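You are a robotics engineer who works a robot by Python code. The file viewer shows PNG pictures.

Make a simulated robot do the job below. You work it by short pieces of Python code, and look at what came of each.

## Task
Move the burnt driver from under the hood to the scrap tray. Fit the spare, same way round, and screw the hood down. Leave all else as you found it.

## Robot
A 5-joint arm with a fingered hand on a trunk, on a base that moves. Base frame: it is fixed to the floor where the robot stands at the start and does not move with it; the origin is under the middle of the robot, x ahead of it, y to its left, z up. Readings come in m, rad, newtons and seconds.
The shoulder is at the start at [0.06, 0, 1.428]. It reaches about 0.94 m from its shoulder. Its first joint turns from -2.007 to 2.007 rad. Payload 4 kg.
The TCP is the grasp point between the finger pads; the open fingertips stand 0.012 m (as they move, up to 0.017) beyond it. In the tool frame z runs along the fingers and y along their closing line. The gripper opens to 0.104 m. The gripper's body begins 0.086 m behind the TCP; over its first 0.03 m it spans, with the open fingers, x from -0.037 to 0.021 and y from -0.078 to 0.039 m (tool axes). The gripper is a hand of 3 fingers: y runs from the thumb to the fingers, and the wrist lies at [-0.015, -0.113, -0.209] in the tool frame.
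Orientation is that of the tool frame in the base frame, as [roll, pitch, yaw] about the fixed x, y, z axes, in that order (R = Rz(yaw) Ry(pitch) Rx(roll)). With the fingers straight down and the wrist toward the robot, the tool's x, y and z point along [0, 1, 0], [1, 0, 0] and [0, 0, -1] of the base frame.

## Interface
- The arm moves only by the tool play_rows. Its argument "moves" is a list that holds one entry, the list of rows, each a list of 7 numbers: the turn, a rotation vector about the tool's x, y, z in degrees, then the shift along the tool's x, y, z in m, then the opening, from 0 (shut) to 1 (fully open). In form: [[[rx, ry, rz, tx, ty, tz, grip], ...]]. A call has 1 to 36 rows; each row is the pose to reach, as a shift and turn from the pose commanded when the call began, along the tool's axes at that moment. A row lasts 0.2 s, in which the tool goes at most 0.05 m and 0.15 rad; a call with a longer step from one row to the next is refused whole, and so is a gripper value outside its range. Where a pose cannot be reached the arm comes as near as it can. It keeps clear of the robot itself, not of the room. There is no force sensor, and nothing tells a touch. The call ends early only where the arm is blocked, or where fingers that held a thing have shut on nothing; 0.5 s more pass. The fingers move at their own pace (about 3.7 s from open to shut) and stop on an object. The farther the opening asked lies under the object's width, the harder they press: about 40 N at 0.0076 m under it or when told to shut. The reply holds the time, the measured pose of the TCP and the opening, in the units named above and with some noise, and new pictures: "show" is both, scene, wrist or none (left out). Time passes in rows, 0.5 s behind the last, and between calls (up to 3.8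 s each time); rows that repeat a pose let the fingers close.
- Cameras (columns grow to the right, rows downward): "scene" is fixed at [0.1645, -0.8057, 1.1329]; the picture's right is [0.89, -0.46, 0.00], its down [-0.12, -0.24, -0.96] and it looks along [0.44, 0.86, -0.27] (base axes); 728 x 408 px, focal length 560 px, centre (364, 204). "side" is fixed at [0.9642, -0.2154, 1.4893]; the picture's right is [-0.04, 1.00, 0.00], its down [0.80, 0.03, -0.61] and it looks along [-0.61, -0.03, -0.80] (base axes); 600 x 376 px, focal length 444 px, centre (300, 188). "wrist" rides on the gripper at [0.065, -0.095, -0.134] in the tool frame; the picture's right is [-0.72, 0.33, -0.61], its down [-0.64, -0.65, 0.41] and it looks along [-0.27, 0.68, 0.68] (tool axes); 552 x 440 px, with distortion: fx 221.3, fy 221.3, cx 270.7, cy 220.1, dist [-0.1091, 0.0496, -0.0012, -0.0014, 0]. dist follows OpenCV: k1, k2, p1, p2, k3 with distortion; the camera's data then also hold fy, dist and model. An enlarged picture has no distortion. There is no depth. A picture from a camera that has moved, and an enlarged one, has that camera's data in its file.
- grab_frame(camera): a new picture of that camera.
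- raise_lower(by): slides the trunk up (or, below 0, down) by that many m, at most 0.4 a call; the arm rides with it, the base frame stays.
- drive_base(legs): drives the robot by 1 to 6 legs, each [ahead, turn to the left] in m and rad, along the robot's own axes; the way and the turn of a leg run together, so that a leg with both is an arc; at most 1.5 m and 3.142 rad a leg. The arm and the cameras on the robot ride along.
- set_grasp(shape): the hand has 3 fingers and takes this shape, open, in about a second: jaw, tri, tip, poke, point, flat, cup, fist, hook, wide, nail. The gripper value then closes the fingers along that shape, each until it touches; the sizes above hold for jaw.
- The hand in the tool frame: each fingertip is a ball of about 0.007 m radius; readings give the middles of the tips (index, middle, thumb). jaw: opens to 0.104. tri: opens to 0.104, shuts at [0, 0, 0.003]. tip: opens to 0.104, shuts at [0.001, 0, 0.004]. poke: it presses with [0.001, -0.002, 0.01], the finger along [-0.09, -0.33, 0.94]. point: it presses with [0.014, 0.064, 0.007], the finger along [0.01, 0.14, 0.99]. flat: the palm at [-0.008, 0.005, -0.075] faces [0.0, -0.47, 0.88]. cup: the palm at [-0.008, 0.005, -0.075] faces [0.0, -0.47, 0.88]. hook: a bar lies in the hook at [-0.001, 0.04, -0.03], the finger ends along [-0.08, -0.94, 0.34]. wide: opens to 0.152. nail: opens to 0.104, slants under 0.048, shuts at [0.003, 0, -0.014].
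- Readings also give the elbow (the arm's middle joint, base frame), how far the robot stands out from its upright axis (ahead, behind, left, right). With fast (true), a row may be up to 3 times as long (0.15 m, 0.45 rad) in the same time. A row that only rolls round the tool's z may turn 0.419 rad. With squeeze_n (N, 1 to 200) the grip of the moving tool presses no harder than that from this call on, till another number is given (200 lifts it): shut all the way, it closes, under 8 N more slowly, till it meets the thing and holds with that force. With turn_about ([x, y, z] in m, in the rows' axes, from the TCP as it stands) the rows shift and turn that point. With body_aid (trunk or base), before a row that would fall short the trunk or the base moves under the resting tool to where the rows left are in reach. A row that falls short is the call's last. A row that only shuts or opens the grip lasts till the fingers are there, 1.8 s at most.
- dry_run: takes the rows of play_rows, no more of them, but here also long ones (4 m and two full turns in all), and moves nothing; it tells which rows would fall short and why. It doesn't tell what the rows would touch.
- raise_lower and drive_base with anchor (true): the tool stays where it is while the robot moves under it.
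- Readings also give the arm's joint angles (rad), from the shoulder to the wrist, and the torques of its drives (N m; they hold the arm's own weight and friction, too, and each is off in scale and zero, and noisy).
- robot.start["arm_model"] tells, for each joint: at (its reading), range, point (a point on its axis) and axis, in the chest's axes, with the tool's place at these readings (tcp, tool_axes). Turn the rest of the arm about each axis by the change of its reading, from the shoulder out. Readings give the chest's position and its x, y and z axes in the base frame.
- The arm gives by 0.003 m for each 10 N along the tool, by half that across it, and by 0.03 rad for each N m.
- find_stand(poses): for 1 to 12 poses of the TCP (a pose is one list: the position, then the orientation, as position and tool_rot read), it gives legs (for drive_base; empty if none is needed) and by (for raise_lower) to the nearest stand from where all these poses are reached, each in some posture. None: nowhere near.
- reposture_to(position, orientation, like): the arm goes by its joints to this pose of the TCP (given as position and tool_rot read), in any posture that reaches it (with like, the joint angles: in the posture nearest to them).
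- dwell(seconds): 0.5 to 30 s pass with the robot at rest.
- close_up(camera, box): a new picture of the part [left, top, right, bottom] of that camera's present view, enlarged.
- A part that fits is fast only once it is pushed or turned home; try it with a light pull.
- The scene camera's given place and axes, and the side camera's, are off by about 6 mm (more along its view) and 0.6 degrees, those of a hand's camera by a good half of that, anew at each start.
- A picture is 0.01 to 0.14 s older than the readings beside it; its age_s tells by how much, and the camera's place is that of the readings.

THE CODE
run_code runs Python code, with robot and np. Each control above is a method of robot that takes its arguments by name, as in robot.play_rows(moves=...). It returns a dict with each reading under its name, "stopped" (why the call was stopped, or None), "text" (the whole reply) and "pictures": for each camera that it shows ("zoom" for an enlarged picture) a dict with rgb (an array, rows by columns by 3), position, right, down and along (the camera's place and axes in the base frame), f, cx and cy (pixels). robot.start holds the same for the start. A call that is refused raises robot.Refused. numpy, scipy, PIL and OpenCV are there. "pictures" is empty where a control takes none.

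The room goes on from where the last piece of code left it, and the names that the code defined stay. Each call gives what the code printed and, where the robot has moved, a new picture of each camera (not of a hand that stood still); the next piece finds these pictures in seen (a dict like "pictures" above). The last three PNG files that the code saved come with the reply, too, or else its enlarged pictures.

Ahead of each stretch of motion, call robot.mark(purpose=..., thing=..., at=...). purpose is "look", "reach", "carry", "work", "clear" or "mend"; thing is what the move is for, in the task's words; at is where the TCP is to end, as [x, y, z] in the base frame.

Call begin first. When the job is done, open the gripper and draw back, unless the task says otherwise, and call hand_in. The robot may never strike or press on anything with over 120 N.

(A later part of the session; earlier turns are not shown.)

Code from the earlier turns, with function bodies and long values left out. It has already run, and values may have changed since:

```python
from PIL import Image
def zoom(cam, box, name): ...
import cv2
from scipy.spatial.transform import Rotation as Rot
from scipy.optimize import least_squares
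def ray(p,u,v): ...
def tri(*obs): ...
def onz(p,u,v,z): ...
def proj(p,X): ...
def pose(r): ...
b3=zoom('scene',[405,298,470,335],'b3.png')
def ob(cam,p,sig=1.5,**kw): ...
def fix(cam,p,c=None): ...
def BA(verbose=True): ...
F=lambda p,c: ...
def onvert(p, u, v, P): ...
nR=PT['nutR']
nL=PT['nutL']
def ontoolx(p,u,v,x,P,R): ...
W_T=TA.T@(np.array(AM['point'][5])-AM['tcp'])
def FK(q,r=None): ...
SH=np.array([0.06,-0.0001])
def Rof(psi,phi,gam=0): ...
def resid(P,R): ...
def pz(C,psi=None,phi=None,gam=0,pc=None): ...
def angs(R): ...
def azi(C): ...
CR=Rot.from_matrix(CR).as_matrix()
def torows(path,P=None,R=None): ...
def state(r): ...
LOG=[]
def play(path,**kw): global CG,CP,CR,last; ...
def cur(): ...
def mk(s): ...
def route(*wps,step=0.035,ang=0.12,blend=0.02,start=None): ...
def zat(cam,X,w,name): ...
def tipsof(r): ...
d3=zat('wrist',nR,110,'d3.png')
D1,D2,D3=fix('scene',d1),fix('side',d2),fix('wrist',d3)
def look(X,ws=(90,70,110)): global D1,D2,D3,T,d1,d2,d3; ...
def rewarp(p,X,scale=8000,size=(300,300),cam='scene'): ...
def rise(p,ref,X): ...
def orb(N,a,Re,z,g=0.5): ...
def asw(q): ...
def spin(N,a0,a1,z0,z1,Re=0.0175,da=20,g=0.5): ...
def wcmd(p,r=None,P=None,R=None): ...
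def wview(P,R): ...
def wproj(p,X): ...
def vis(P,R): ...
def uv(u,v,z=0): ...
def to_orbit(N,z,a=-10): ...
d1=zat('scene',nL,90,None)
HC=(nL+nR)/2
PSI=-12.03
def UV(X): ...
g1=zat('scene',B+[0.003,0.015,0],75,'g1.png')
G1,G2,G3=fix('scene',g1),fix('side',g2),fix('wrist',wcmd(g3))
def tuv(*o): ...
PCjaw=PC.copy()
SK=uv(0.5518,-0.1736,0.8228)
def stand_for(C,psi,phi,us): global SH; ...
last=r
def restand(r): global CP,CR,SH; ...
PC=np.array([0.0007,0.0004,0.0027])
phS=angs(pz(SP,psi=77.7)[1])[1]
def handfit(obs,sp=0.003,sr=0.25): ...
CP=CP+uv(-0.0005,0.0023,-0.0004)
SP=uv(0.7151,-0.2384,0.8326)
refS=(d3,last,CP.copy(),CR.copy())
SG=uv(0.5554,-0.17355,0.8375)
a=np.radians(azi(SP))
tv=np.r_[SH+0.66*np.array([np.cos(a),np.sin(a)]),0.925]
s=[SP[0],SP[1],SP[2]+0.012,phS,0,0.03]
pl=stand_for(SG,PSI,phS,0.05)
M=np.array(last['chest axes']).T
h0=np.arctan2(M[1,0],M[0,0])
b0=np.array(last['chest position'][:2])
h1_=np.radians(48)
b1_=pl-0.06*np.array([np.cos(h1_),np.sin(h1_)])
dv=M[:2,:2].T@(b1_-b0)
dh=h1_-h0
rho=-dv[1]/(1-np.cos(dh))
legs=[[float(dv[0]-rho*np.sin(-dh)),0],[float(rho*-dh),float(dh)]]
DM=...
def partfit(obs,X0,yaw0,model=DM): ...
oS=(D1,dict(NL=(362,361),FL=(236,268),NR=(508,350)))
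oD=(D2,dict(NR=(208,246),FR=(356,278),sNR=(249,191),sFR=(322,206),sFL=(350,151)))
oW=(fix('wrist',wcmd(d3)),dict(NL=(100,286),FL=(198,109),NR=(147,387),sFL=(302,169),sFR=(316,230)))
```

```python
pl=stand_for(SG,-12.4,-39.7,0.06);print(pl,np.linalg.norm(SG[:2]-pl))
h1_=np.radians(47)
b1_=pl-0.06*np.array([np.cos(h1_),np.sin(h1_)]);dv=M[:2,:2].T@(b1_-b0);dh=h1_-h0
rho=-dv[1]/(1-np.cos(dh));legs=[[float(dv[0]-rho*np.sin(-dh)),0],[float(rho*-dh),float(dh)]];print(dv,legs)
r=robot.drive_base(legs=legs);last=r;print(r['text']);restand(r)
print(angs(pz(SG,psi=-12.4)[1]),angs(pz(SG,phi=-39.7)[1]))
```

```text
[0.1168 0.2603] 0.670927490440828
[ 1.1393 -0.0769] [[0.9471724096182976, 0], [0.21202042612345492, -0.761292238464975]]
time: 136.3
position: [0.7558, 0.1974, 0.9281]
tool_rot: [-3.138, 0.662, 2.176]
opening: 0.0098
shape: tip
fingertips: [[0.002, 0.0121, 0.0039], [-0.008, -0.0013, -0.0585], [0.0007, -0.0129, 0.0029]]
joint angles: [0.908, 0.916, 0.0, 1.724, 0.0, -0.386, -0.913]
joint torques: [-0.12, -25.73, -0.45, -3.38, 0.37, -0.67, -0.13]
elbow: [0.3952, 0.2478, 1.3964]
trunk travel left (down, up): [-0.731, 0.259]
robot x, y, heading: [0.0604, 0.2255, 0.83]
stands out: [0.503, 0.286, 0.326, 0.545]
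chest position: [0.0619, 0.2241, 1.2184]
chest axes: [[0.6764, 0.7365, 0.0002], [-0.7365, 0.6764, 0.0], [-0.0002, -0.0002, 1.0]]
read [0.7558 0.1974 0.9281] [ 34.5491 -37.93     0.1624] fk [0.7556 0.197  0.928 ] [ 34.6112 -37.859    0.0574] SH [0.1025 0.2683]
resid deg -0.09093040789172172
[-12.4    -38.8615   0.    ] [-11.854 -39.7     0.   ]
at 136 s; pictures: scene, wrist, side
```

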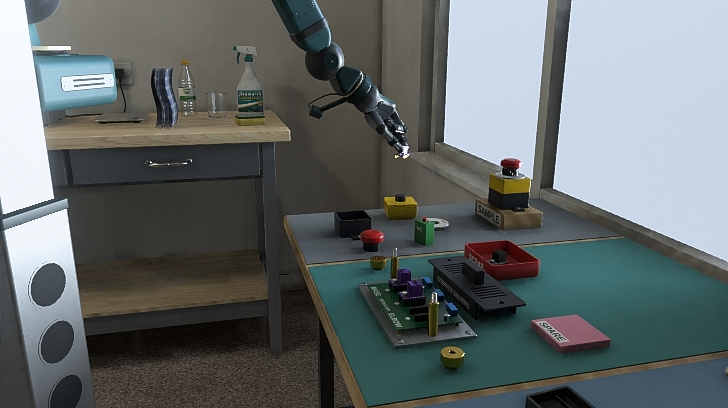

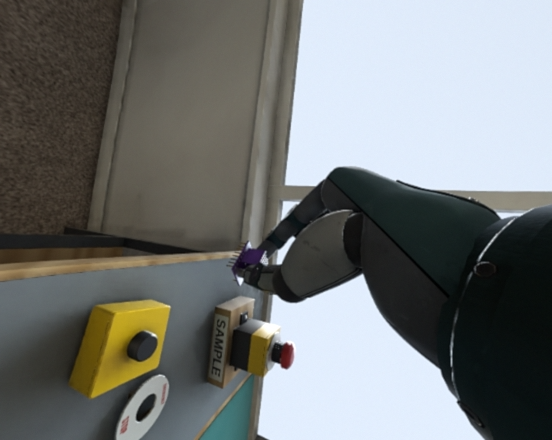

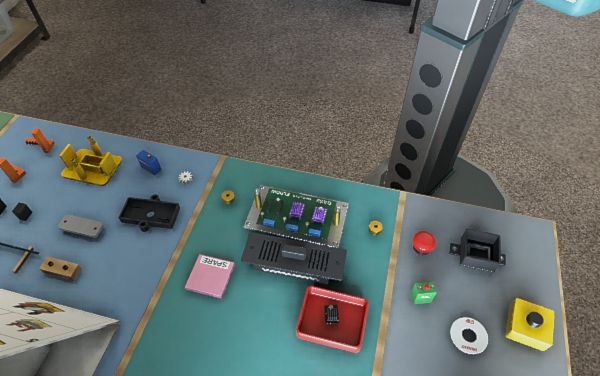

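```python
phP=-39.3
path=route([SG[0],SG[1],0.895,phP,0,0.03],[SG[0],SG[1],0.853,phP,0,0.03],step=0.04,blend=0.025)+[mk([SG[0],SG[1],0.849,phP,0,0.03])]
d=robot.dry_run(moves=[torows(path)]);print(d['text'])
if d['text'].startswith('every row'):
    r=play(path);print(r['chest position'])
    look(SK+[0,0,0.009],(65,50,90))
```

```text
every row is in reach
fingertips at the last pose, as now bent (base frame): [[0.519, -0.288, 0.846], [0.512, -0.253, 0.901], [0.495, -0.283, 0.847]]
t 140.1 stop None open 0.009 pinch [ 0.5083 -0.2873  0.8482] angs [-12.  -39.2   0.2] err mm [ 2.6 -1.5 -0.3] deg [0.16 0.22 0.12]
   tips [0.0011 0.0111 0.0042] [-0.0001 -0.0127  0.0027] q [1.737, 1.157, 0.0, 1.504, 0.0, -0.419, -0.937] tau [0.12, -28.25, -0.59, -3.07, 0.37, -0.75, -0.15]
[0.0622, 0.2242, 1.2184]
scene tips [535.  64. 325.  70.] X [374.5 207.7]
side tips [261. 227. 306.  93.] X [308.  197.2]
wrist tips [435. 146. 383. 289.] X [282.8 218.2]
at 140 s; pictures: scene, wrist, side, d1.png, d2.png, d3.png
```

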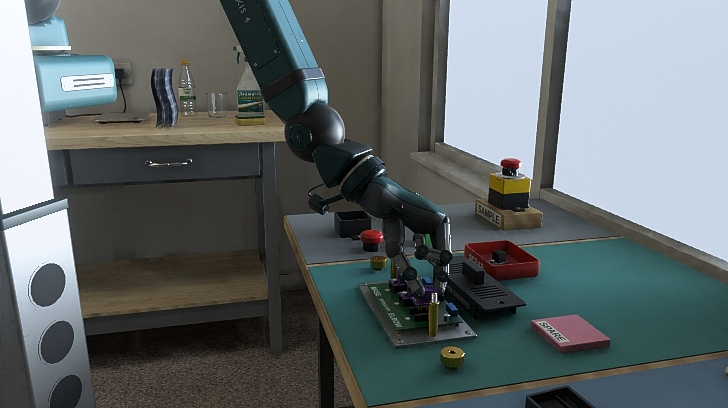

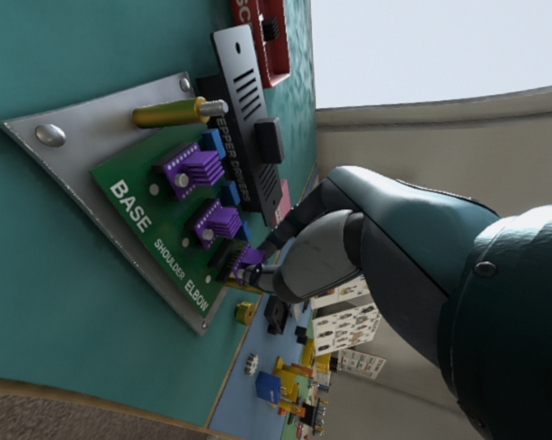

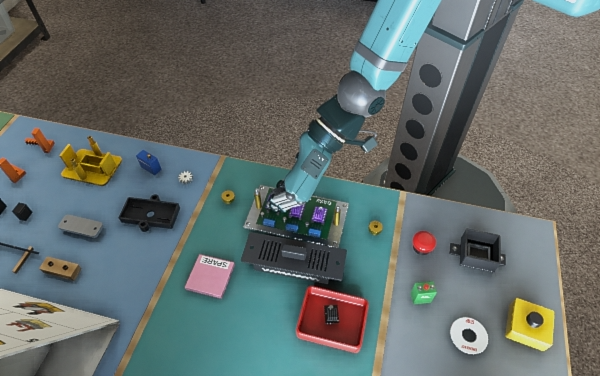

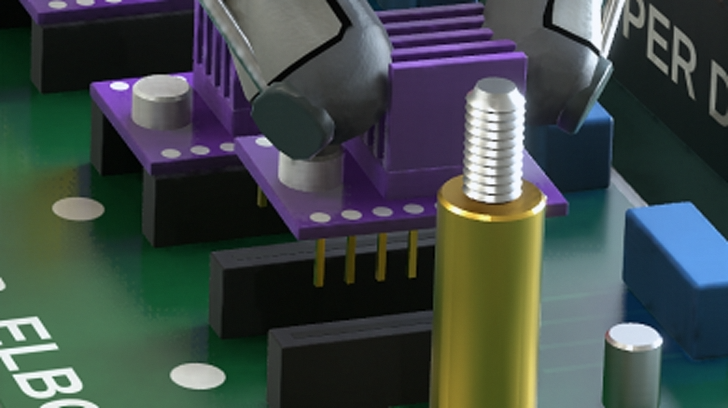

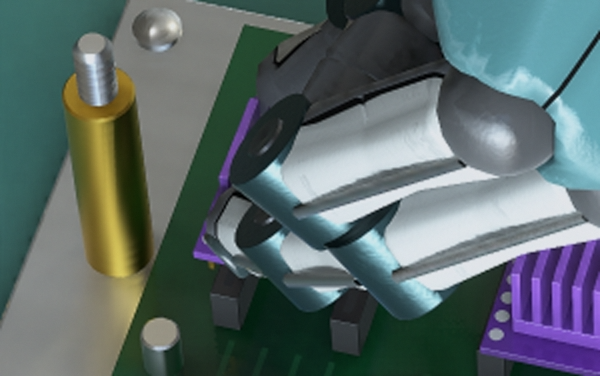

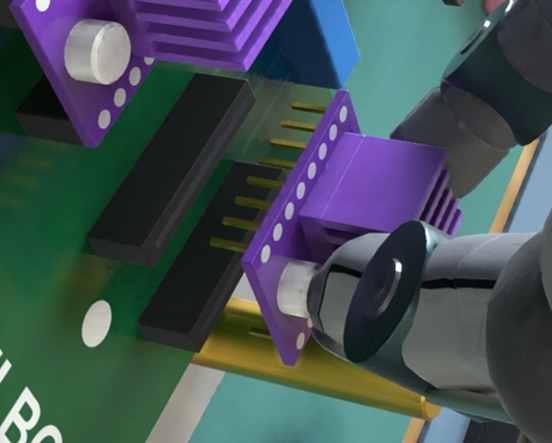

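```python
oS=(D1,dict(NL=(234,138),NR=(298,227),FR=(570,202),sNR=(390,64),sFR=(528,53)))
oD=(D2,dict(FR=(193,255),sFR=(218,177),sNR=(249,98)))
xa=partfit([oS,oD],SG,-12)
x=handfit([(d3,uv(0.5375,-0.1618,0.8227),138,249),(d3,uv(0.5663,-0.1619,0.8227),248,79),(d3,uv(0.5374,-0.1852,0.8227),199,353),(d3,uv(0.5375,-0.1618,0.8135),87,241),(d3,uv(0.5663,-0.1619,0.8135),197,73)])
Wf=fix('wrist',wcmd(d3,None,CP+x[:3],Rot.from_rotvec(x[3:]).as_matrix()@CR))
oW=(Wf,dict(NL=(247,261),FL=(349,90),NR=(294,365),sFL=(447,150),sFR=(464,211)))
xb=partfit([oW],SG,-12);xc=partfit([oS,oD,oW],SG,-12)
print('socket in scene',proj(D1,uv(0.5374,-0.1852,0.8227)),proj(D1,uv(0.5375,-0.1618,0.8227)),'side',proj(D2,uv(0.5665,-0.1852,0.8227)))
xt=partfit([(G1,dict(sNL=(375,214),sNR=(413,259),sFL=(489,203),NL=(277,325))),(G2,dict(sNL=(345,157),sNR=(258,143),sFL=(318,238),sFR=(229,221),NL=(393,169),FR=(201,293),FL=(342,321)))],SG,-12)
```

```text
part uvz [ 0.554  -0.175   0.8367] yaw,pitch,roll [-13.3   0.6   0.9] res [ 0.1 -0.8  0.6  1.5 -0.8  0.2  1.9  0.9  0.8 -0.6 -0.4 -2.5  1.   0.7  2.  -1.2]
hand off (u,v,z mm) [ 3.92 -0.08 -0.71] deg [ 0.06  0.35 -0.14] res [ 5.8 -0.1  0.4  3.   2.5  1.8 -4.1 -4.8 -5.   0.6]
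part uvz [ 0.5554 -0.1764  0.8351] yaw,pitch,roll [-13.2  -0.8  -0.4] res [ 0.4  0.9 -0.8  0.3 -0.5 -1.4 -0.  -1.9  0.9  2. ]
part uvz [ 0.5542 -0.1747  0.8363] yaw,pitch,roll [-13.9   0.4   0.4] res [ 1.   1.6 -0.4  2.4 -0.9  1.4  0.5  1.8 -0.1  0.4  0.4 -1.4  3.   2.2  4.9  0.8  3.8  1.4  0.2 -0.5  0.6  1.7  3.2 -2.8  2.6  2.5]
socket in scene [281.5451 349.2416] [210.0609 252.5157] side [209.992  293.3585]
part uvz [ 0.5518 -0.1737  0.8244] yaw,pitch,roll [-11.7   0.1  -0.2] res [-1.2 -0.2 -0.5  0.6 -0.4 -2.3 -1.2  0.1 -1.6  2.8  0.3 -0.7 -1.8  0.8  1.3 -0.1 -1.  -1.1  1.8  0.3 -1.9  1.2]
at 140 s; pictures: none, as the robot has not moved
```

```python
phP=-40.5
Q=np.r_[SG[:2],0.849]+uv(-0.0023,0.0016,-0.004)
r=play([mk([Q[0],Q[1],Q[2]+0.002,phP,0,0.03]),mk([*Q,phP,0,0.03])])
look(SK+[0,0,0.009],(65,50,90))
```

```text
t 140.8 stop None open 0.009 pinch [ 0.5064 -0.2849  0.8434] angs [-11.6 -40.2   0. ] err mm [ 2.6 -1.2 -1.1] deg [ 0.33 -0.04 -0.22]
   tips [0.0011 0.0111 0.0042] [-0.0001 -0.0127  0.0027] q [1.737, 1.166, 0.0, 1.518, 0.0, -0.457, -0.953] tau [0.17, -27.47, -0.42, -3.49, 0.38, -0.66, -0.1]
scene tips [506.  99. 297. 107.] X [374.5 207.7]
side tips [280. 235. 323. 102.] X [308.  197.2]
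wrist tips [392. 147. 341. 290.] X [281.3 218.8]
at 141 s; pictures: scene, wrist, side, d1.png, d2.png, d3.png
```

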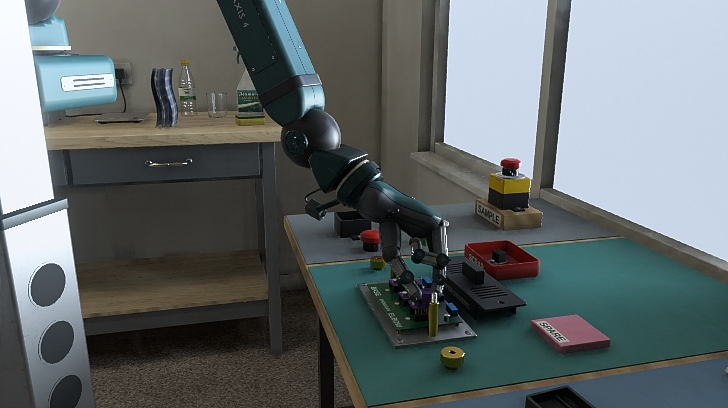

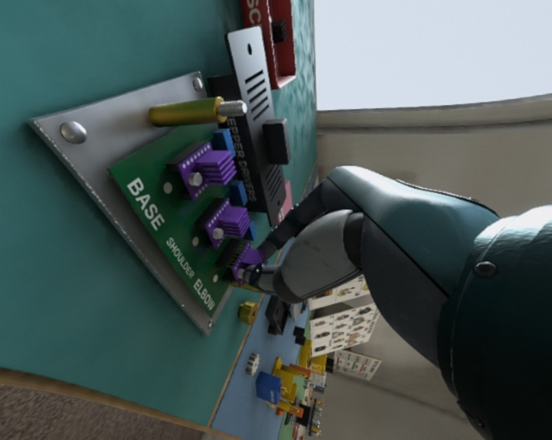

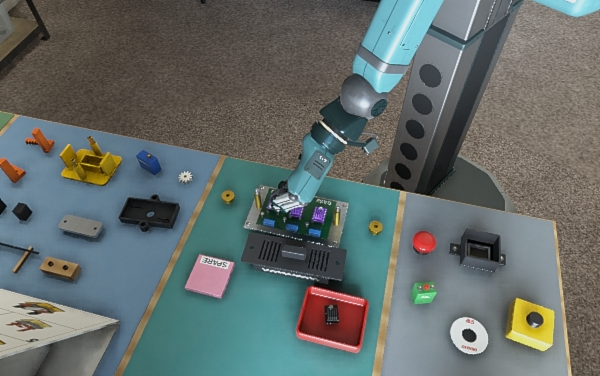

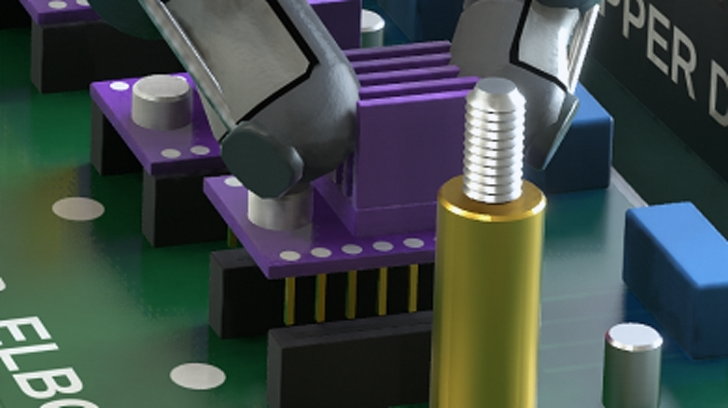

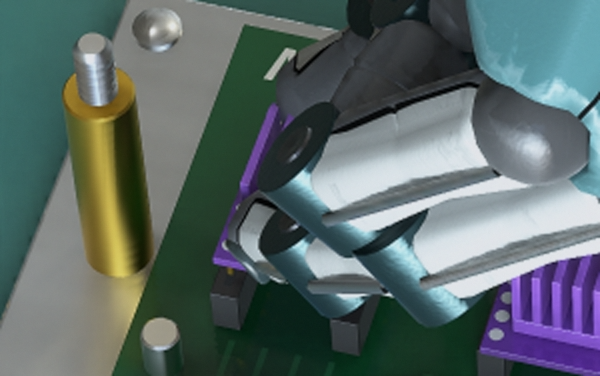

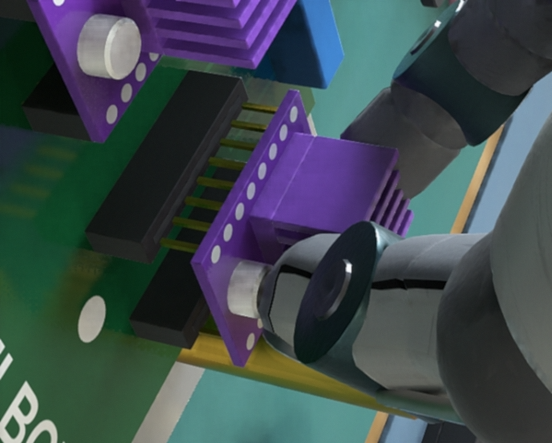

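```python
oS=(D1,dict(NL=(203,177),NR=(267,266),sNR=(359,101),sFL=(450,41)))
oD=(D2,dict(FR=(213,261),sFR=(238,185),sNR=(269,104)))
xa=partfit([oS,oD],SG,-12)
Rp=Rot.from_euler('ZYX',xa[3:],degrees=True).as_matrix()
print('first pin tip, right row:',[ (v,UV(onz(D1,289,324,z))) for v,z in [(0,0.8235),(1,0.8240),(2,0.8245)]])
```

```text
part uvz [ 0.551  -0.1734  0.8316] yaw,pitch,roll [-12.7   1.3  -0.1] res [-1.5  0.2  0.1 -0.   1.2  1.9  1.2 -1.6 -1.2 -2.2  1.4  0.8  0.8  0.4]
first pin tip, right row: [(0, array([ 0.5396, -0.1813,  0.8235])), (1, array([ 0.5392, -0.1822,  0.824 ])), (2, array([ 0.5389, -0.1832,  0.8245]))]
at 141 s; pictures: none, as the robot has not moved
```

```python
Q=Q+uv(0.0008,-0.0001,0)
robot.mark(purpose='work',thing='spare driver: press into the socket',at=[float(x) for x in pz(Q-[0,0,0.009],phi=phP)[0]])
r=play([mk([Q[0],Q[1],Q[2]-dz,phP,0,0.03]) for dz in (0.0004,0.0016,0.003,0.0045)])
look(SK+[0,0,0.009],(65,50,90))
```

```text
t 141.8 stop None open 0.009 pinch [ 0.5064 -0.2855  0.8407] angs [-11.6 -40.3  -0.1] err mm [ 1.2 -1.   0.6] deg [ 0.2  -0.11 -0.23]
   tips [0.0001 0.0115 0.0039] [ 0.0004 -0.0117  0.0033] q [1.737, 1.173, 0.0, 1.517, 0.0, -0.464, -0.953] tau [1.8, -23.66, -0.59, -1.64, 0.38, -0.16, -0.16]
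scene tips [506. 119. 300. 139.] X [374.5 207.7]
side tips [276. 240. 322. 117.] X [308.  197.2]
wrist tips [379. 153. 317. 287.] X [280.1 221.9]
at 142 s; pictures: scene, wrist, side, d1.png, d2.png, d3.png
```

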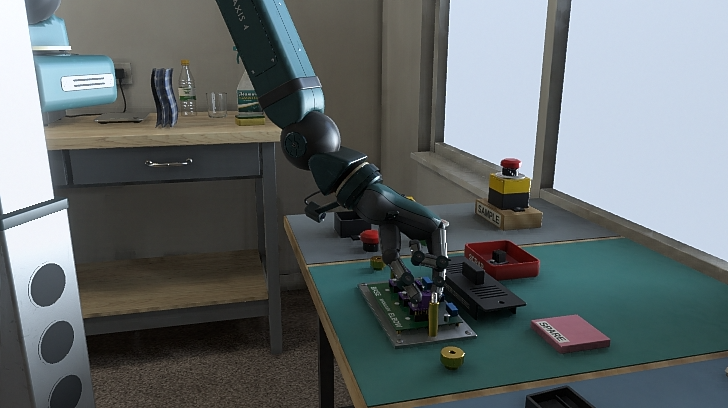

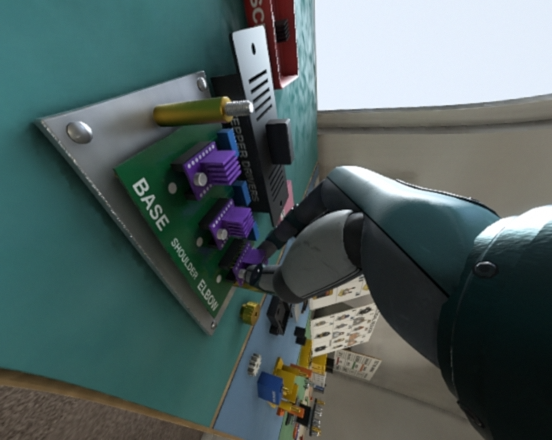

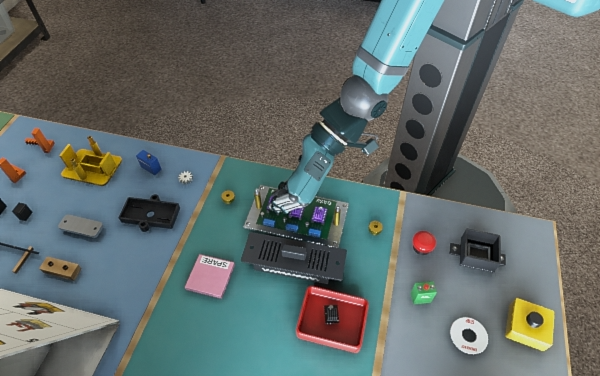

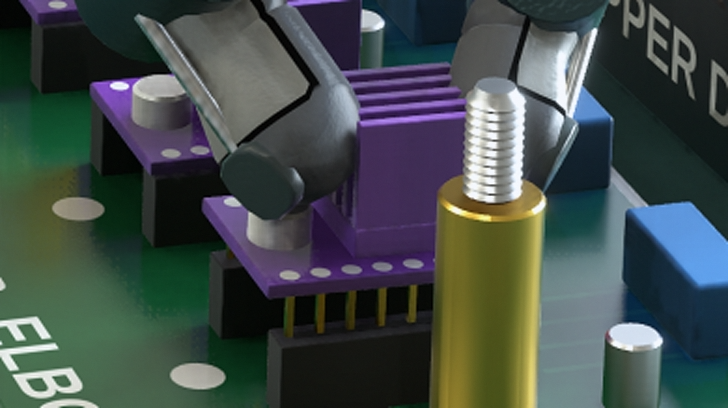

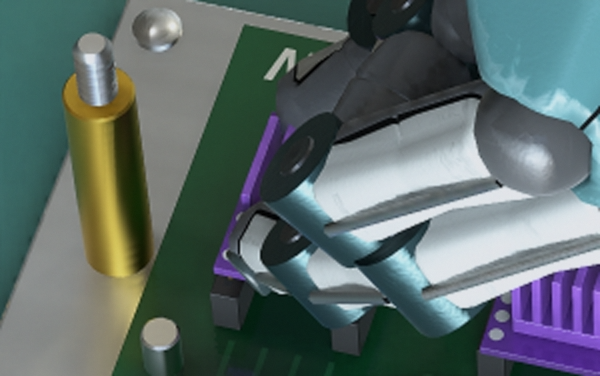

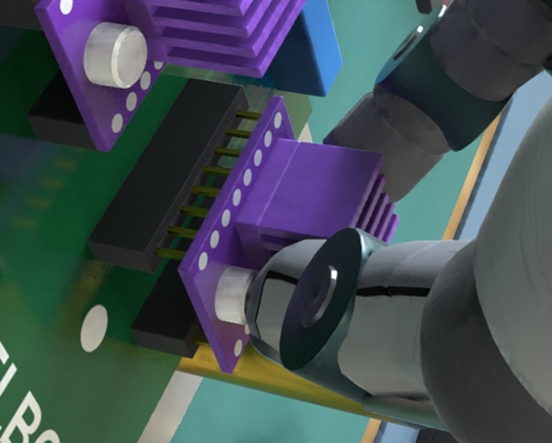

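```python
r=play([mk([Q[0],Q[1],Q[2]-dz,phP,0,0.03]) for dz in (0.006,0.0075,0.009,0.0105)])
look(SK+[0,0,0.009],(65,50,90))
for n in ('NL','NR','sNR'): print(n,proj(D1,uv(0.5518+DM[n][0],-0.1736+DM[n][1],0.8244+DM[n][2])))
```

```text
t 142.8 stop None open 0.009 pinch [ 0.5069 -0.2856  0.836 ] angs [-11.5 -40.5  -0.1] err mm [ 1.7 -1.1  1.1] deg [ 0.03 -0.12 -0.19]
   tips [0.0001 0.0115 0.0039] [-0.0007 -0.0117  0.002 ] q [1.737, 1.189, 0.0, 1.506, 0.0, -0.471, -0.953] tau [0.37, -20.91, -0.56, -0.5, 0.36, 0.31, 0.02]
scene tips [509. 165. 303. 171.] X [374.5 207.7]
side tips [277. 264. 322. 135.] X [308.  197.2]
wrist tips [343. 139. 294. 277.] X [280.6 219.1]
NL [206.6721 242.1341]
NR [274.6274 332.6562]
sNR [363.5775 167.5419]
at 143 s; pictures: scene, wrist, side, d1.png, d2.png, d3.png
```

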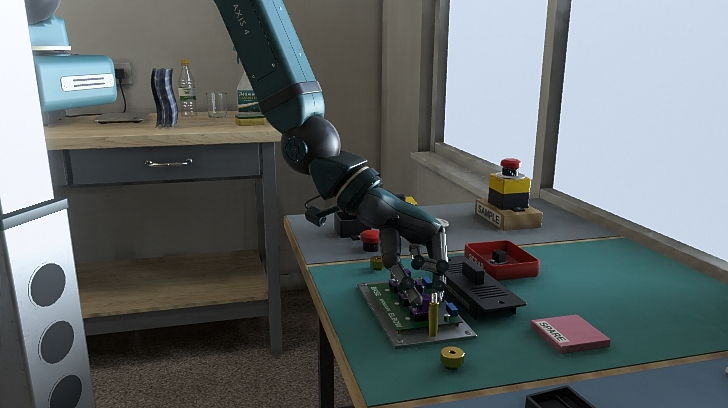

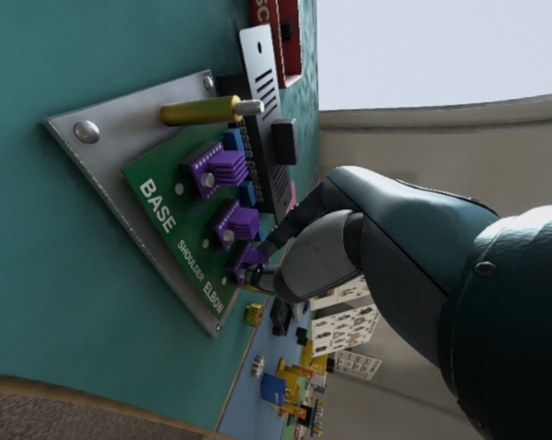

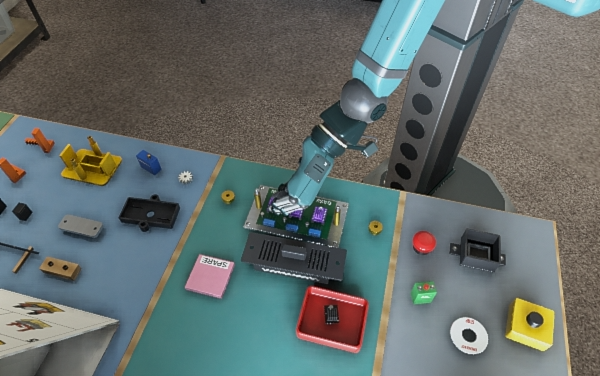

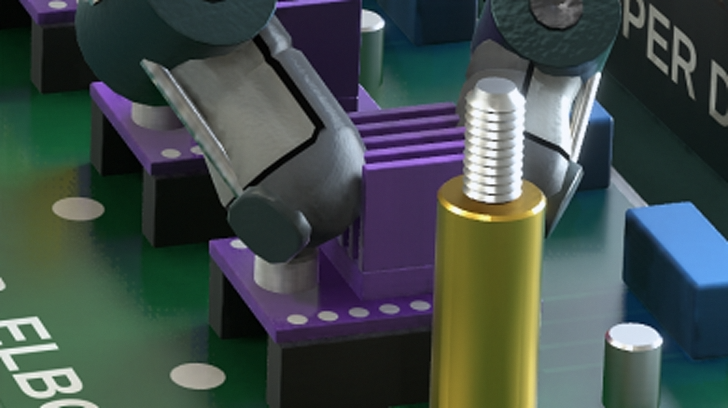

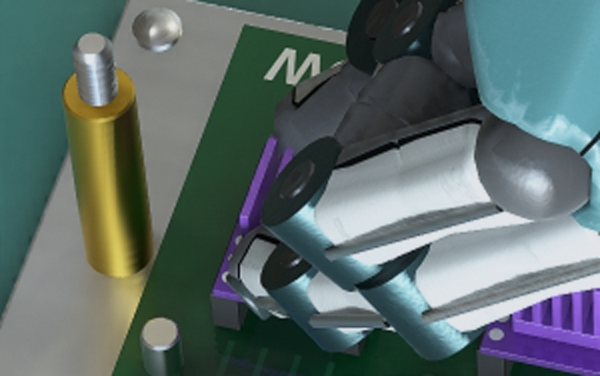

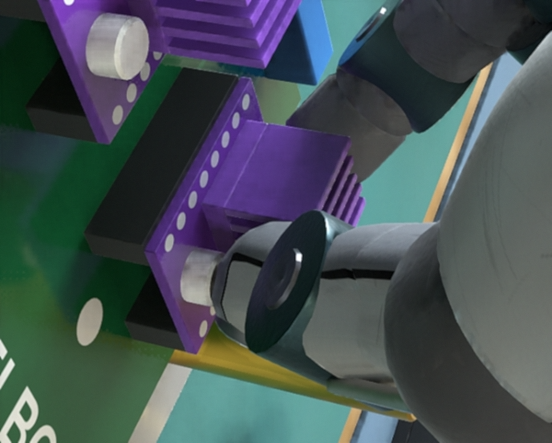

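```python
def shift(a,b,box):
    g=lambda I:cv2.GaussianBlur(I.astype(np.float32),(0,0),1.2)
    l,t,r_,bt=box;m=cv2.matchTemplate(g(b['rgb'])[t-30:bt+30,l-30:r_+30],g(a['rgb'])[t:bt,l:r_],cv2.TM_CCOEFF_NORMED);j,i=np.unravel_index(m.argmax(),m.shape)
    sub=lambda a,b,c:0.5*(a-c)/(a-2*b+c)
    return round(float(i-30+sub(*m[j,i-1:i+2])),1),round(float(j-30+sub(*m[j-1:j+2,i])),1),round(float(m.max()),2)
k0=d1
r=play([mk([Q[0],Q[1],Q[2]-dz,phP,0,0.03]) for dz in (0.0118,0.013,0.0135)])
look(SK+[0,0,0.009],(65,50,90));print('pad shift px (9 px/mm)',shift(k0,d1,(280,298,425,335)));k1=d1
```

```text
t 143.5 stop None open 0.0091 pinch [ 0.507  -0.2856  0.8356] angs [-11.6 -40.5  -0.3] err mm [ 1.8 -1.1  3.6] deg [-0.07 -0.28 -0.27]
   tips [0.0001 0.0115 0.0039] [-0.0007 -0.0117  0.002 ] q [1.737, 1.192, 0.0, 1.503, 0.0, -0.475, -0.951] tau [0.7, -18.05, -0.64, 0.71, 0.36, 0.7, 0.04]
scene tips [509. 169. 304. 175.] X [374.5 207.7]
side tips [276. 266. 322. 137.] X [308.  197.2]
wrist tips [338. 140. 289. 277.] X [278.8 221.1]
pad shift px (9 px/mm) (0.0, -0.0, 1.0)
at 144 s; pictures: scene, wrist, side, d1.png, d2.png, d3.png
```

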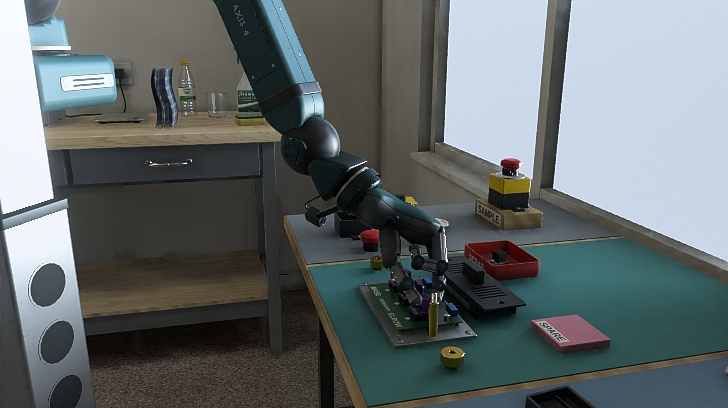

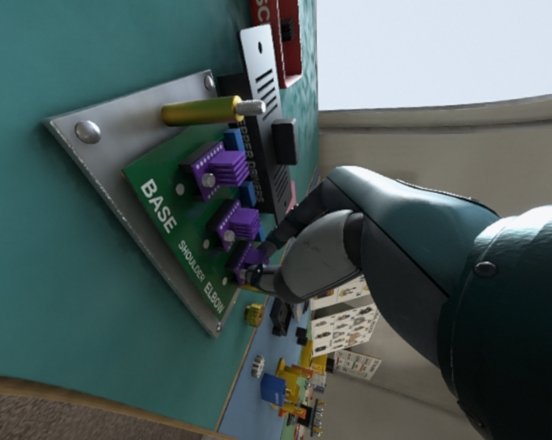

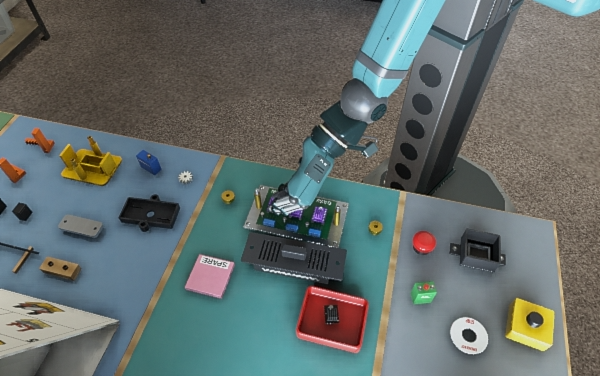

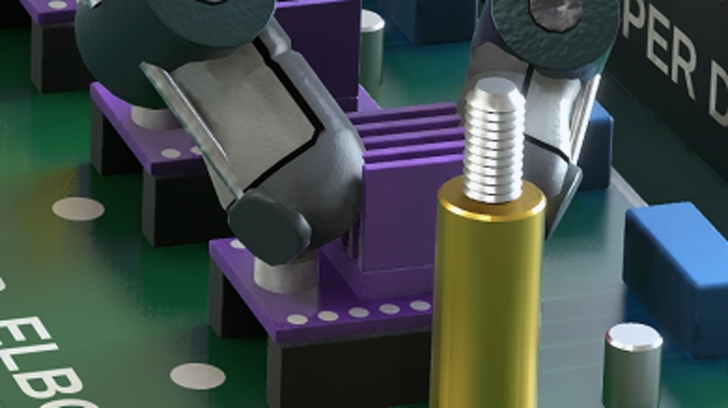

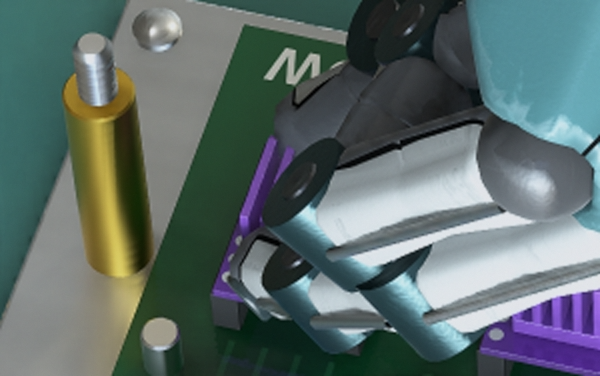

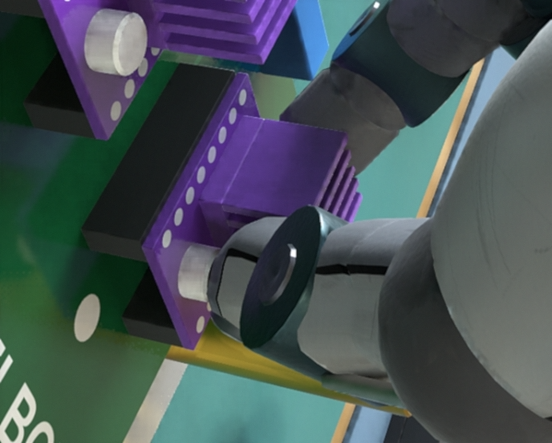

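```python
r=play([mk([Q[0],Q[1],Q[2]-dz,phP,0,0.03]) for dz in (0.0105,0.008,0.0064)])
k2=zat('scene',SK+[0,0,0.009],65,None);print('pad shift px under pull',shift(k1,k2,(280,298,425,335)))
Xc=uv(0.543,-0.172,0.829)
Image.fromarray(np.hstack([rewarp(g1,Xc,9000,(400,400)),rewarp(k2,Xc,9000,(400,400)),rewarp(b3,Xc,9000,(400,400))])).save('cmp.png')
```

```text
t 144.3 stop None open 0.0091 pinch [ 0.5065 -0.2853  0.8355] angs [-11.5 -40.4  -0.3] err mm [ 0.9 -2.4 -1.6] deg [ 0.04 -0.35 -0.18]
   tips [0.0029 0.0119 0.0041] [ 0.0016 -0.012   0.0027] q [1.737, 1.183, 0.0, 1.51, 0.0, -0.473, -0.951] tau [-2.03, -24.03, -0.61, 0.45, 0.36, 0.35, 0.06]
pad shift px under pull (0.0, -0.1, 1.0)
at 144 s; pictures: scene, wrist, side, cmp.png
```

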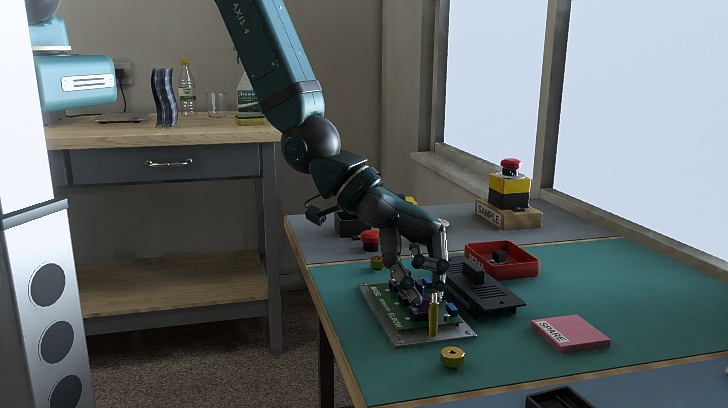

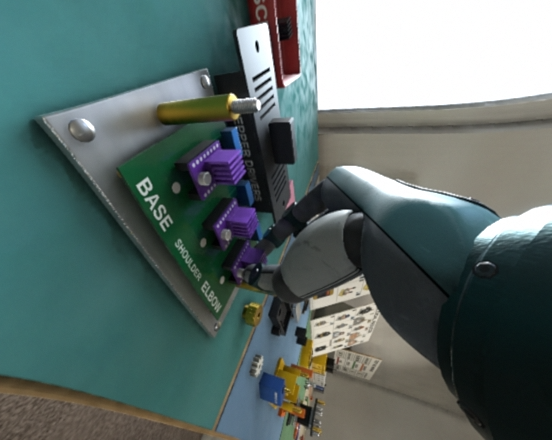

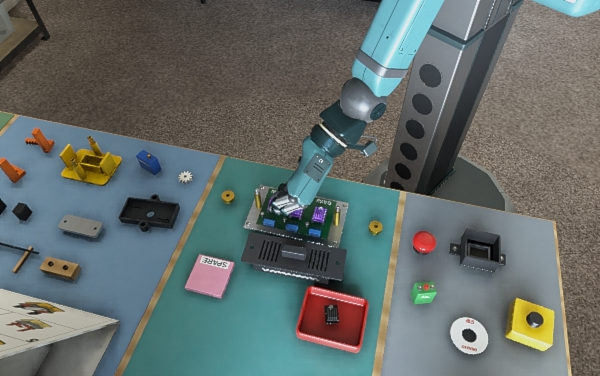

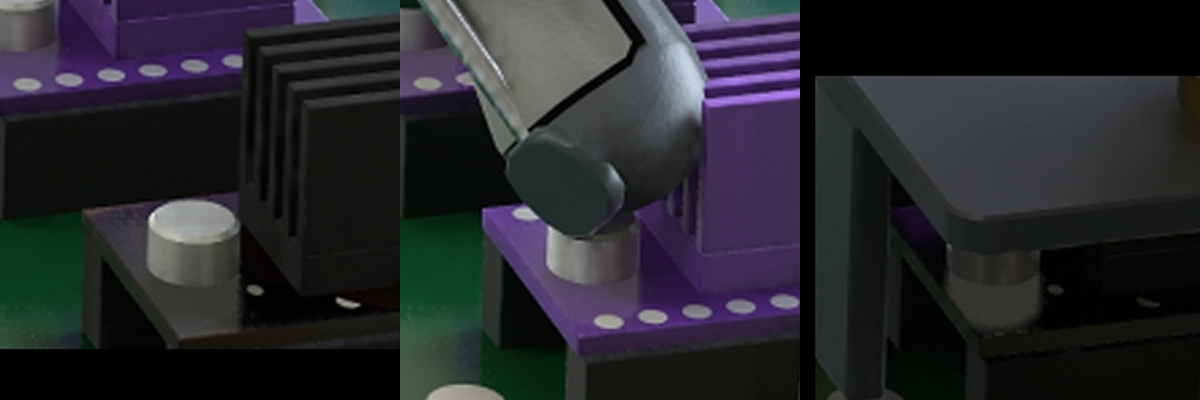

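```python
def force(r,tau0):
    """force on the hand from the change in joint torques"""
    q=np.array(r['joint angles']);J=[]
    for i in (0,1,3,5):
        dq=q.copy();dq[i]+=1e-4;J.append((FK(dq,r)[0]-FK(q,r)[0])/1e-4)
    w=np.array([1/.4,1/.8,1/.4,1/.15]);dt=(np.array(r['joint torques'])-tau0)[[0,1,3,5]]
    return UV(np.linalg.lstsq(np.array(J)*w[:,None],-dt*w,rcond=None)[0]).round(1)
tau0=np.array([0.3,-27.9,0,-3.2,0,-0.68,0])
for l in LOG[-5:]: print(force(l[3],tau0),l[3]['chest position'])
r=play([mk([Q[0],Q[1],Q[2]-0.0052,phP,0,0.03])]);print('force',force(r,tau0))
k2=zat('scene',SK+[0,0,0.009],65,'k2.png');print('pad shift px under pull',shift(k1,k2,(280,298,425,335)))
```

```text
[-1.5  1.   1.7] [0.0622, 0.224, 1.2184]
[-0.6  3.5  6.9] [0.0622, 0.2243, 1.2185]
[-2.8  2.6 11.3] [0.062, 0.2244, 1.2185]
[-3.3  3.7 15.5] [0.0614, 0.2244, 1.2166]
[ 2.  -6.4  1.7] [0.0625, 0.2224, 1.2189]
t 144.7 stop None open 0.0091 pinch [ 0.5071 -0.2842  0.8362] angs [-11.5 -40.4  -0.2] err mm [ 1.8 -1.1 -1.7] deg [ 0.06 -0.26 -0.19]
   tips [0.003  0.0115 0.005 ] [ 0.0016 -0.012   0.0027] q [1.737, 1.182, 0.0, 1.511, 0.0, -0.471, -0.951] tau [-1.63, -25.43, -0.6, -0.47, 0.37, 0.14, 0.03]
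force [ 2.  -5.5  0.4]
pad shift px under pull (0.1, -0.1, 1.0)
at 145 s; pictures: scene, wrist, side, k2.png
```

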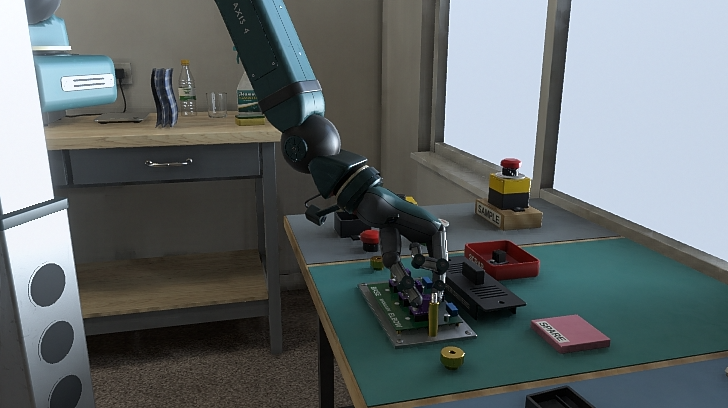

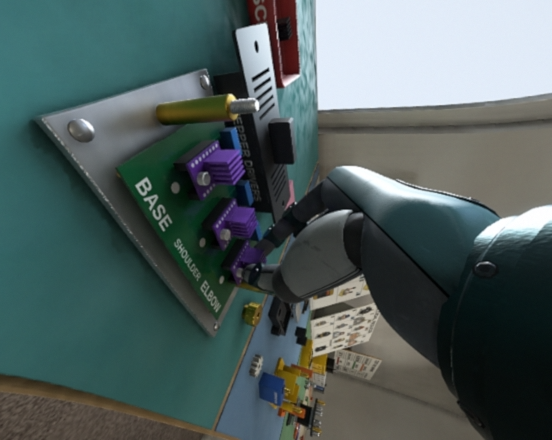

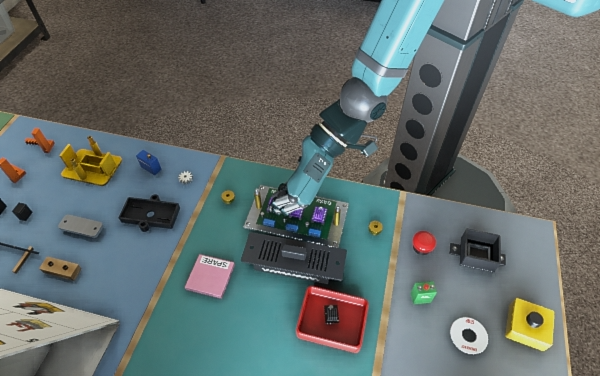

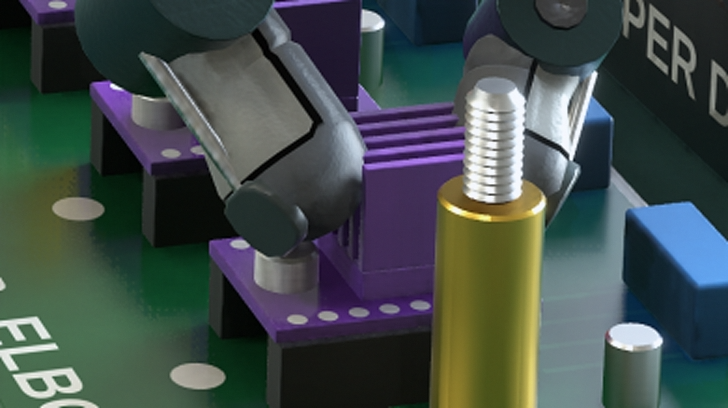

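```python
robot.mark(purpose='clear',thing='spare driver',at=[float(Q[0])+0.03,float(Q[1])+0.03,0.905])
s=[Q[0],Q[1],Q[2]-0.006,phP,0,0.24]
e=uv(0.60,-0.10,0.905)
r=play([mk(s[:5]+[0.14]),mk(s)]+route([Q[0],Q[1],0.88,phP,0,0.32],[*e,-24,0,0.42],start=s,blend=0.02))
k3=zat('scene',SK+[0,0,0.009],65,None);print('pad shift',shift(k1,k3,(280,298,425,335)))
k4=zat('scene',uv(0.60,-0.13,0.83),170,'k4.png');k5=zat('side',uv(0.60,-0.13,0.83),140,'k5.png');k6=zat('side',SK,50,'k6.png')
```

```text
t 147.2 stop None open 0.0429 pinch [ 0.5631 -0.2237  0.9016] angs [-17.5 -23.9   0.2] err mm [-1.2 -0.3 -2.9] deg [ 0.16  0.15 -0.02]
   tips [-0.0001  0.0281  0.0041] [ 0.0001 -0.0303  0.0032] q [1.63, 0.995, 0.0, 1.531, 0.0, -0.133, -0.635] tau [0.07, -27.08, -0.57, -3.89, 0.38, -0.62, -0.16]
pad shift (-0.1, 0.0, 0.97)
at 147 s; pictures: scene, wrist, side, k4.png, k5.png, k6.png
```

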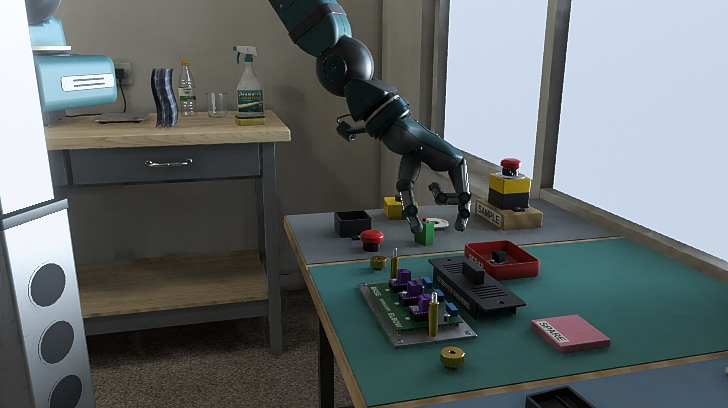

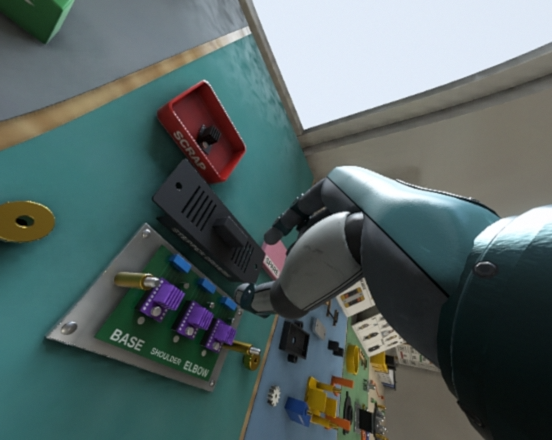

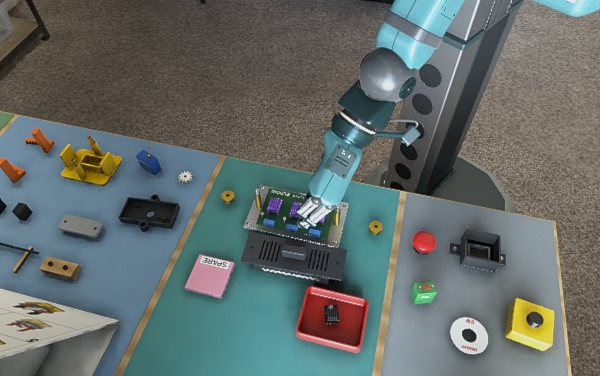

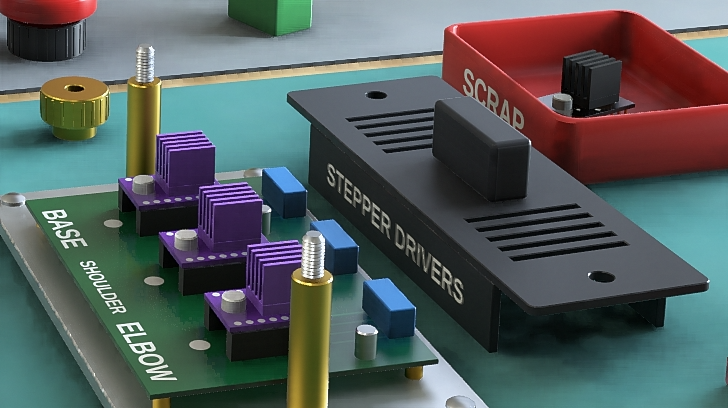

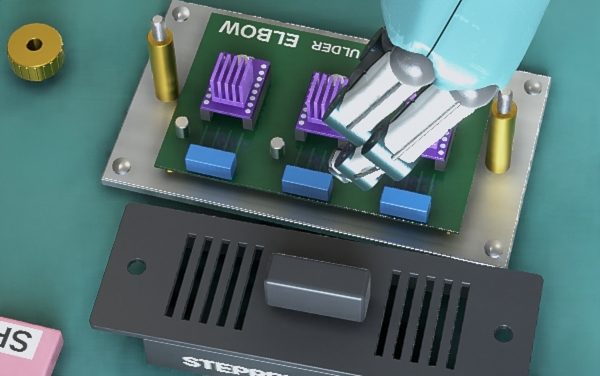

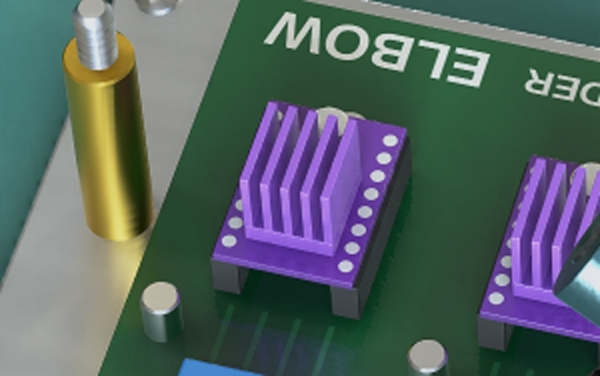

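```python
K4,K5=fix('scene',k4),fix('side',k5)
hR,e1_=tri((K4,600,277),(K5,137,267));hL,e2_=tri((K4,375,95),(K5,503,334));print(UV(hR),e1_,UV(hL),e2_,np.linalg.norm(hL-hR))
sR,e1_=tri((K4,313,235),(K5,157,18));sL,e2_=tri((K4,145,48),(K5,506,95));print(UV(sR),e1_,UV(sL),e2_,np.linalg.norm(sL-sR),UV(nR),UV(nL))
yaw=lambda a,b:np.degrees(np.arctan2(b[1]-a[1],b[0]-a[0]))-90
psH=yaw(hR,hL);print(psH,yaw(sR,sL))
PH=(hR+hL)/2;PH[2]+=0.011
M=np.array(last['chest axes']).T;keep=SH.copy()
for L in (0,0.1,0.15,0.18,0.2,0.22,0.25,0.28):
    SH=keep-L*M[:2,0];ph=angs(pz(PH,psi=psH,pc=PCjaw)[1])[1];P,R=pz(PH,phi=ph,pc=PCjaw);W=P+R@W_T
    print(L,SH,round(ph,1),'yaw at board',round(angs(pz(HC,phi=ph,pc=PCjaw)[1])[0],2),'wrist reach',round(np.linalg.norm(W-np.r_[SH,1.218]),3),'hand ends at',UV(CP-L*M[:,0]))
SH=keep
NRp=onz(K5,34,44,0.8194);NLp=onz(K4,75,88,0.8194);print(NRp,NLp)
```

```text
[ 0.6483 -0.1858  0.8269] [0.0002, 0.0002] [ 0.6413 -0.0387  0.8271] [0.0003, 0.0003] 0.1473366063570146
[ 0.5516 -0.2059  0.8602] [0.0002, 0.0002] [ 0.5525 -0.0576  0.8591] [0.0004, 0.0004] 0.14837924916928216 [ 0.5522 -0.2055  0.8682] [ 0.5522 -0.0581  0.8683]
-9.309017806825977 -12.405311899322214
0 [0.1025 0.2683] -31.5 yaw at board -15.07 wrist reach 0.601 hand ends at [ 0.5996 -0.0995  0.9078]
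0.1 [0.0348 0.1946] -22.9 yaw at board -14.3 wrist reach 0.615 hand ends at [ 0.5488 -0.1856  0.9078]
0.15 [0.001  0.1578] -19.3 yaw at board -13.84 wrist reach 0.626 hand ends at [ 0.5234 -0.2287  0.9078]
0.18 [-0.0193  0.1357] -17.3 yaw at board -13.56 wrist reach 0.633 hand ends at [ 0.5082 -0.2545  0.9078]
0.2 [-0.0328  0.121 ] -16.0 yaw at board -13.36 wrist reach 0.639 hand ends at [ 0.498  -0.2717  0.9078]
0.22 [-0.0463  0.1063] -14.8 yaw at board -13.16 wrist reach 0.645 hand ends at [ 0.4878 -0.289   0.9078]
0.25 [-0.0666  0.0842] -13.0 yaw at board -12.86 wrist reach 0.654 hand ends at [ 0.4726 -0.3148  0.9078]
0.28 [-0.0869  0.0621] -11.3 yaw at board -12.56 wrist reach 0.664 hand ends at [ 0.4573 -0.3406  0.9078]
[ 0.4823 -0.375   0.8194] [ 0.5398 -0.1018  0.8194]
at 147 s; pictures: none, as the robot has not moved
```

```python
robot.mark(purpose='reach',thing='hood',at=[float(PH[0]),float(PH[1]),float(PH[2])+0.0035])
r=robot.drive_base(legs=[[-0.23,0]]);last=r;print(r['stopped'],r['robot x, y, heading']);restand(r)
r=robot.set_grasp(shape='jaw');last=r;CG=1.0;state(r)
PC=PCjaw.copy()
phH=angs(pz(PH,psi=psH)[1])[1];print(phH,angs(pz(HC,phi=phH)[1]))
path=route([PH[0],PH[1],0.888,phH,0,0.5],[PH[0],PH[1],PH[2]+0.003,phH,0,0.32],blend=0.025)
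d=robot.dry_run(moves=[torows(path)]);print(d['text'])
if d['text'].startswith('every row'):
    r=play(path)
    look(PH,(100,90,130))
```

```text
None [-0.0898, 0.0555, 0.823]
read [ 0.407  -0.3933  0.9051] [-17.8676 -23.9497   0.1358] fk [ 0.4071 -0.392   0.9059] [-17.8762 -23.9532   0.2036] SH [-0.0517  0.1005]
resid deg 0.033438538618078946
t 149.8 stop None open 0.0951 pinch [ 0.4061 -0.3914  0.9014] angs [-17.9 -23.9   0.1] err mm [-0.1 -0.7 -0.6] deg [-0.01 -0.03  0.  ]
   tips [0.0063 0.0564 0.0029] [-0.0004 -0.0594  0.0022] q [1.628, 0.997, 0.0, 1.531, 0.0, -0.136, -0.637] tau [0.38, -27.24, -0.44, -3.96, 0.4, -0.66, -0.15]
-14.31422503137095 [-13.0815 -14.3142   0.    ]
every row is in reach
fingertips at the last pose, as now bent (base frame): [[0.663, -0.247, 0.839], [0.663, -0.264, 0.843], [0.55, -0.234, 0.842]]
t 153.2 stop None open 0.0348 pinch [ 0.6077 -0.2399  0.8404] angs [ -9.4 -14.3   0. ] err mm [ 1.2 -0.   0.4] deg [-0.    0.03 -0.08]
   tips [0.0062 0.0227 0.0041] [ 0.0002 -0.0264  0.0028] q [1.3, 1.33, 0.0, 0.986, 0.0, 0.14, -0.398] tau [0.35, -31.28, -0.59, -4.83, 0.36, -0.66, -0.17]
scene tips [464. 176. 239. 203.] X [364.5 209.7]
side tips [308. 279. 327. 101.] X [301.1 190.7]
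wrist tips [306. 104. 238. 324.] X [279.1 218.2]
at 153 s; pictures: scene, wrist, side, d1.png, d2.png, d3.png
```

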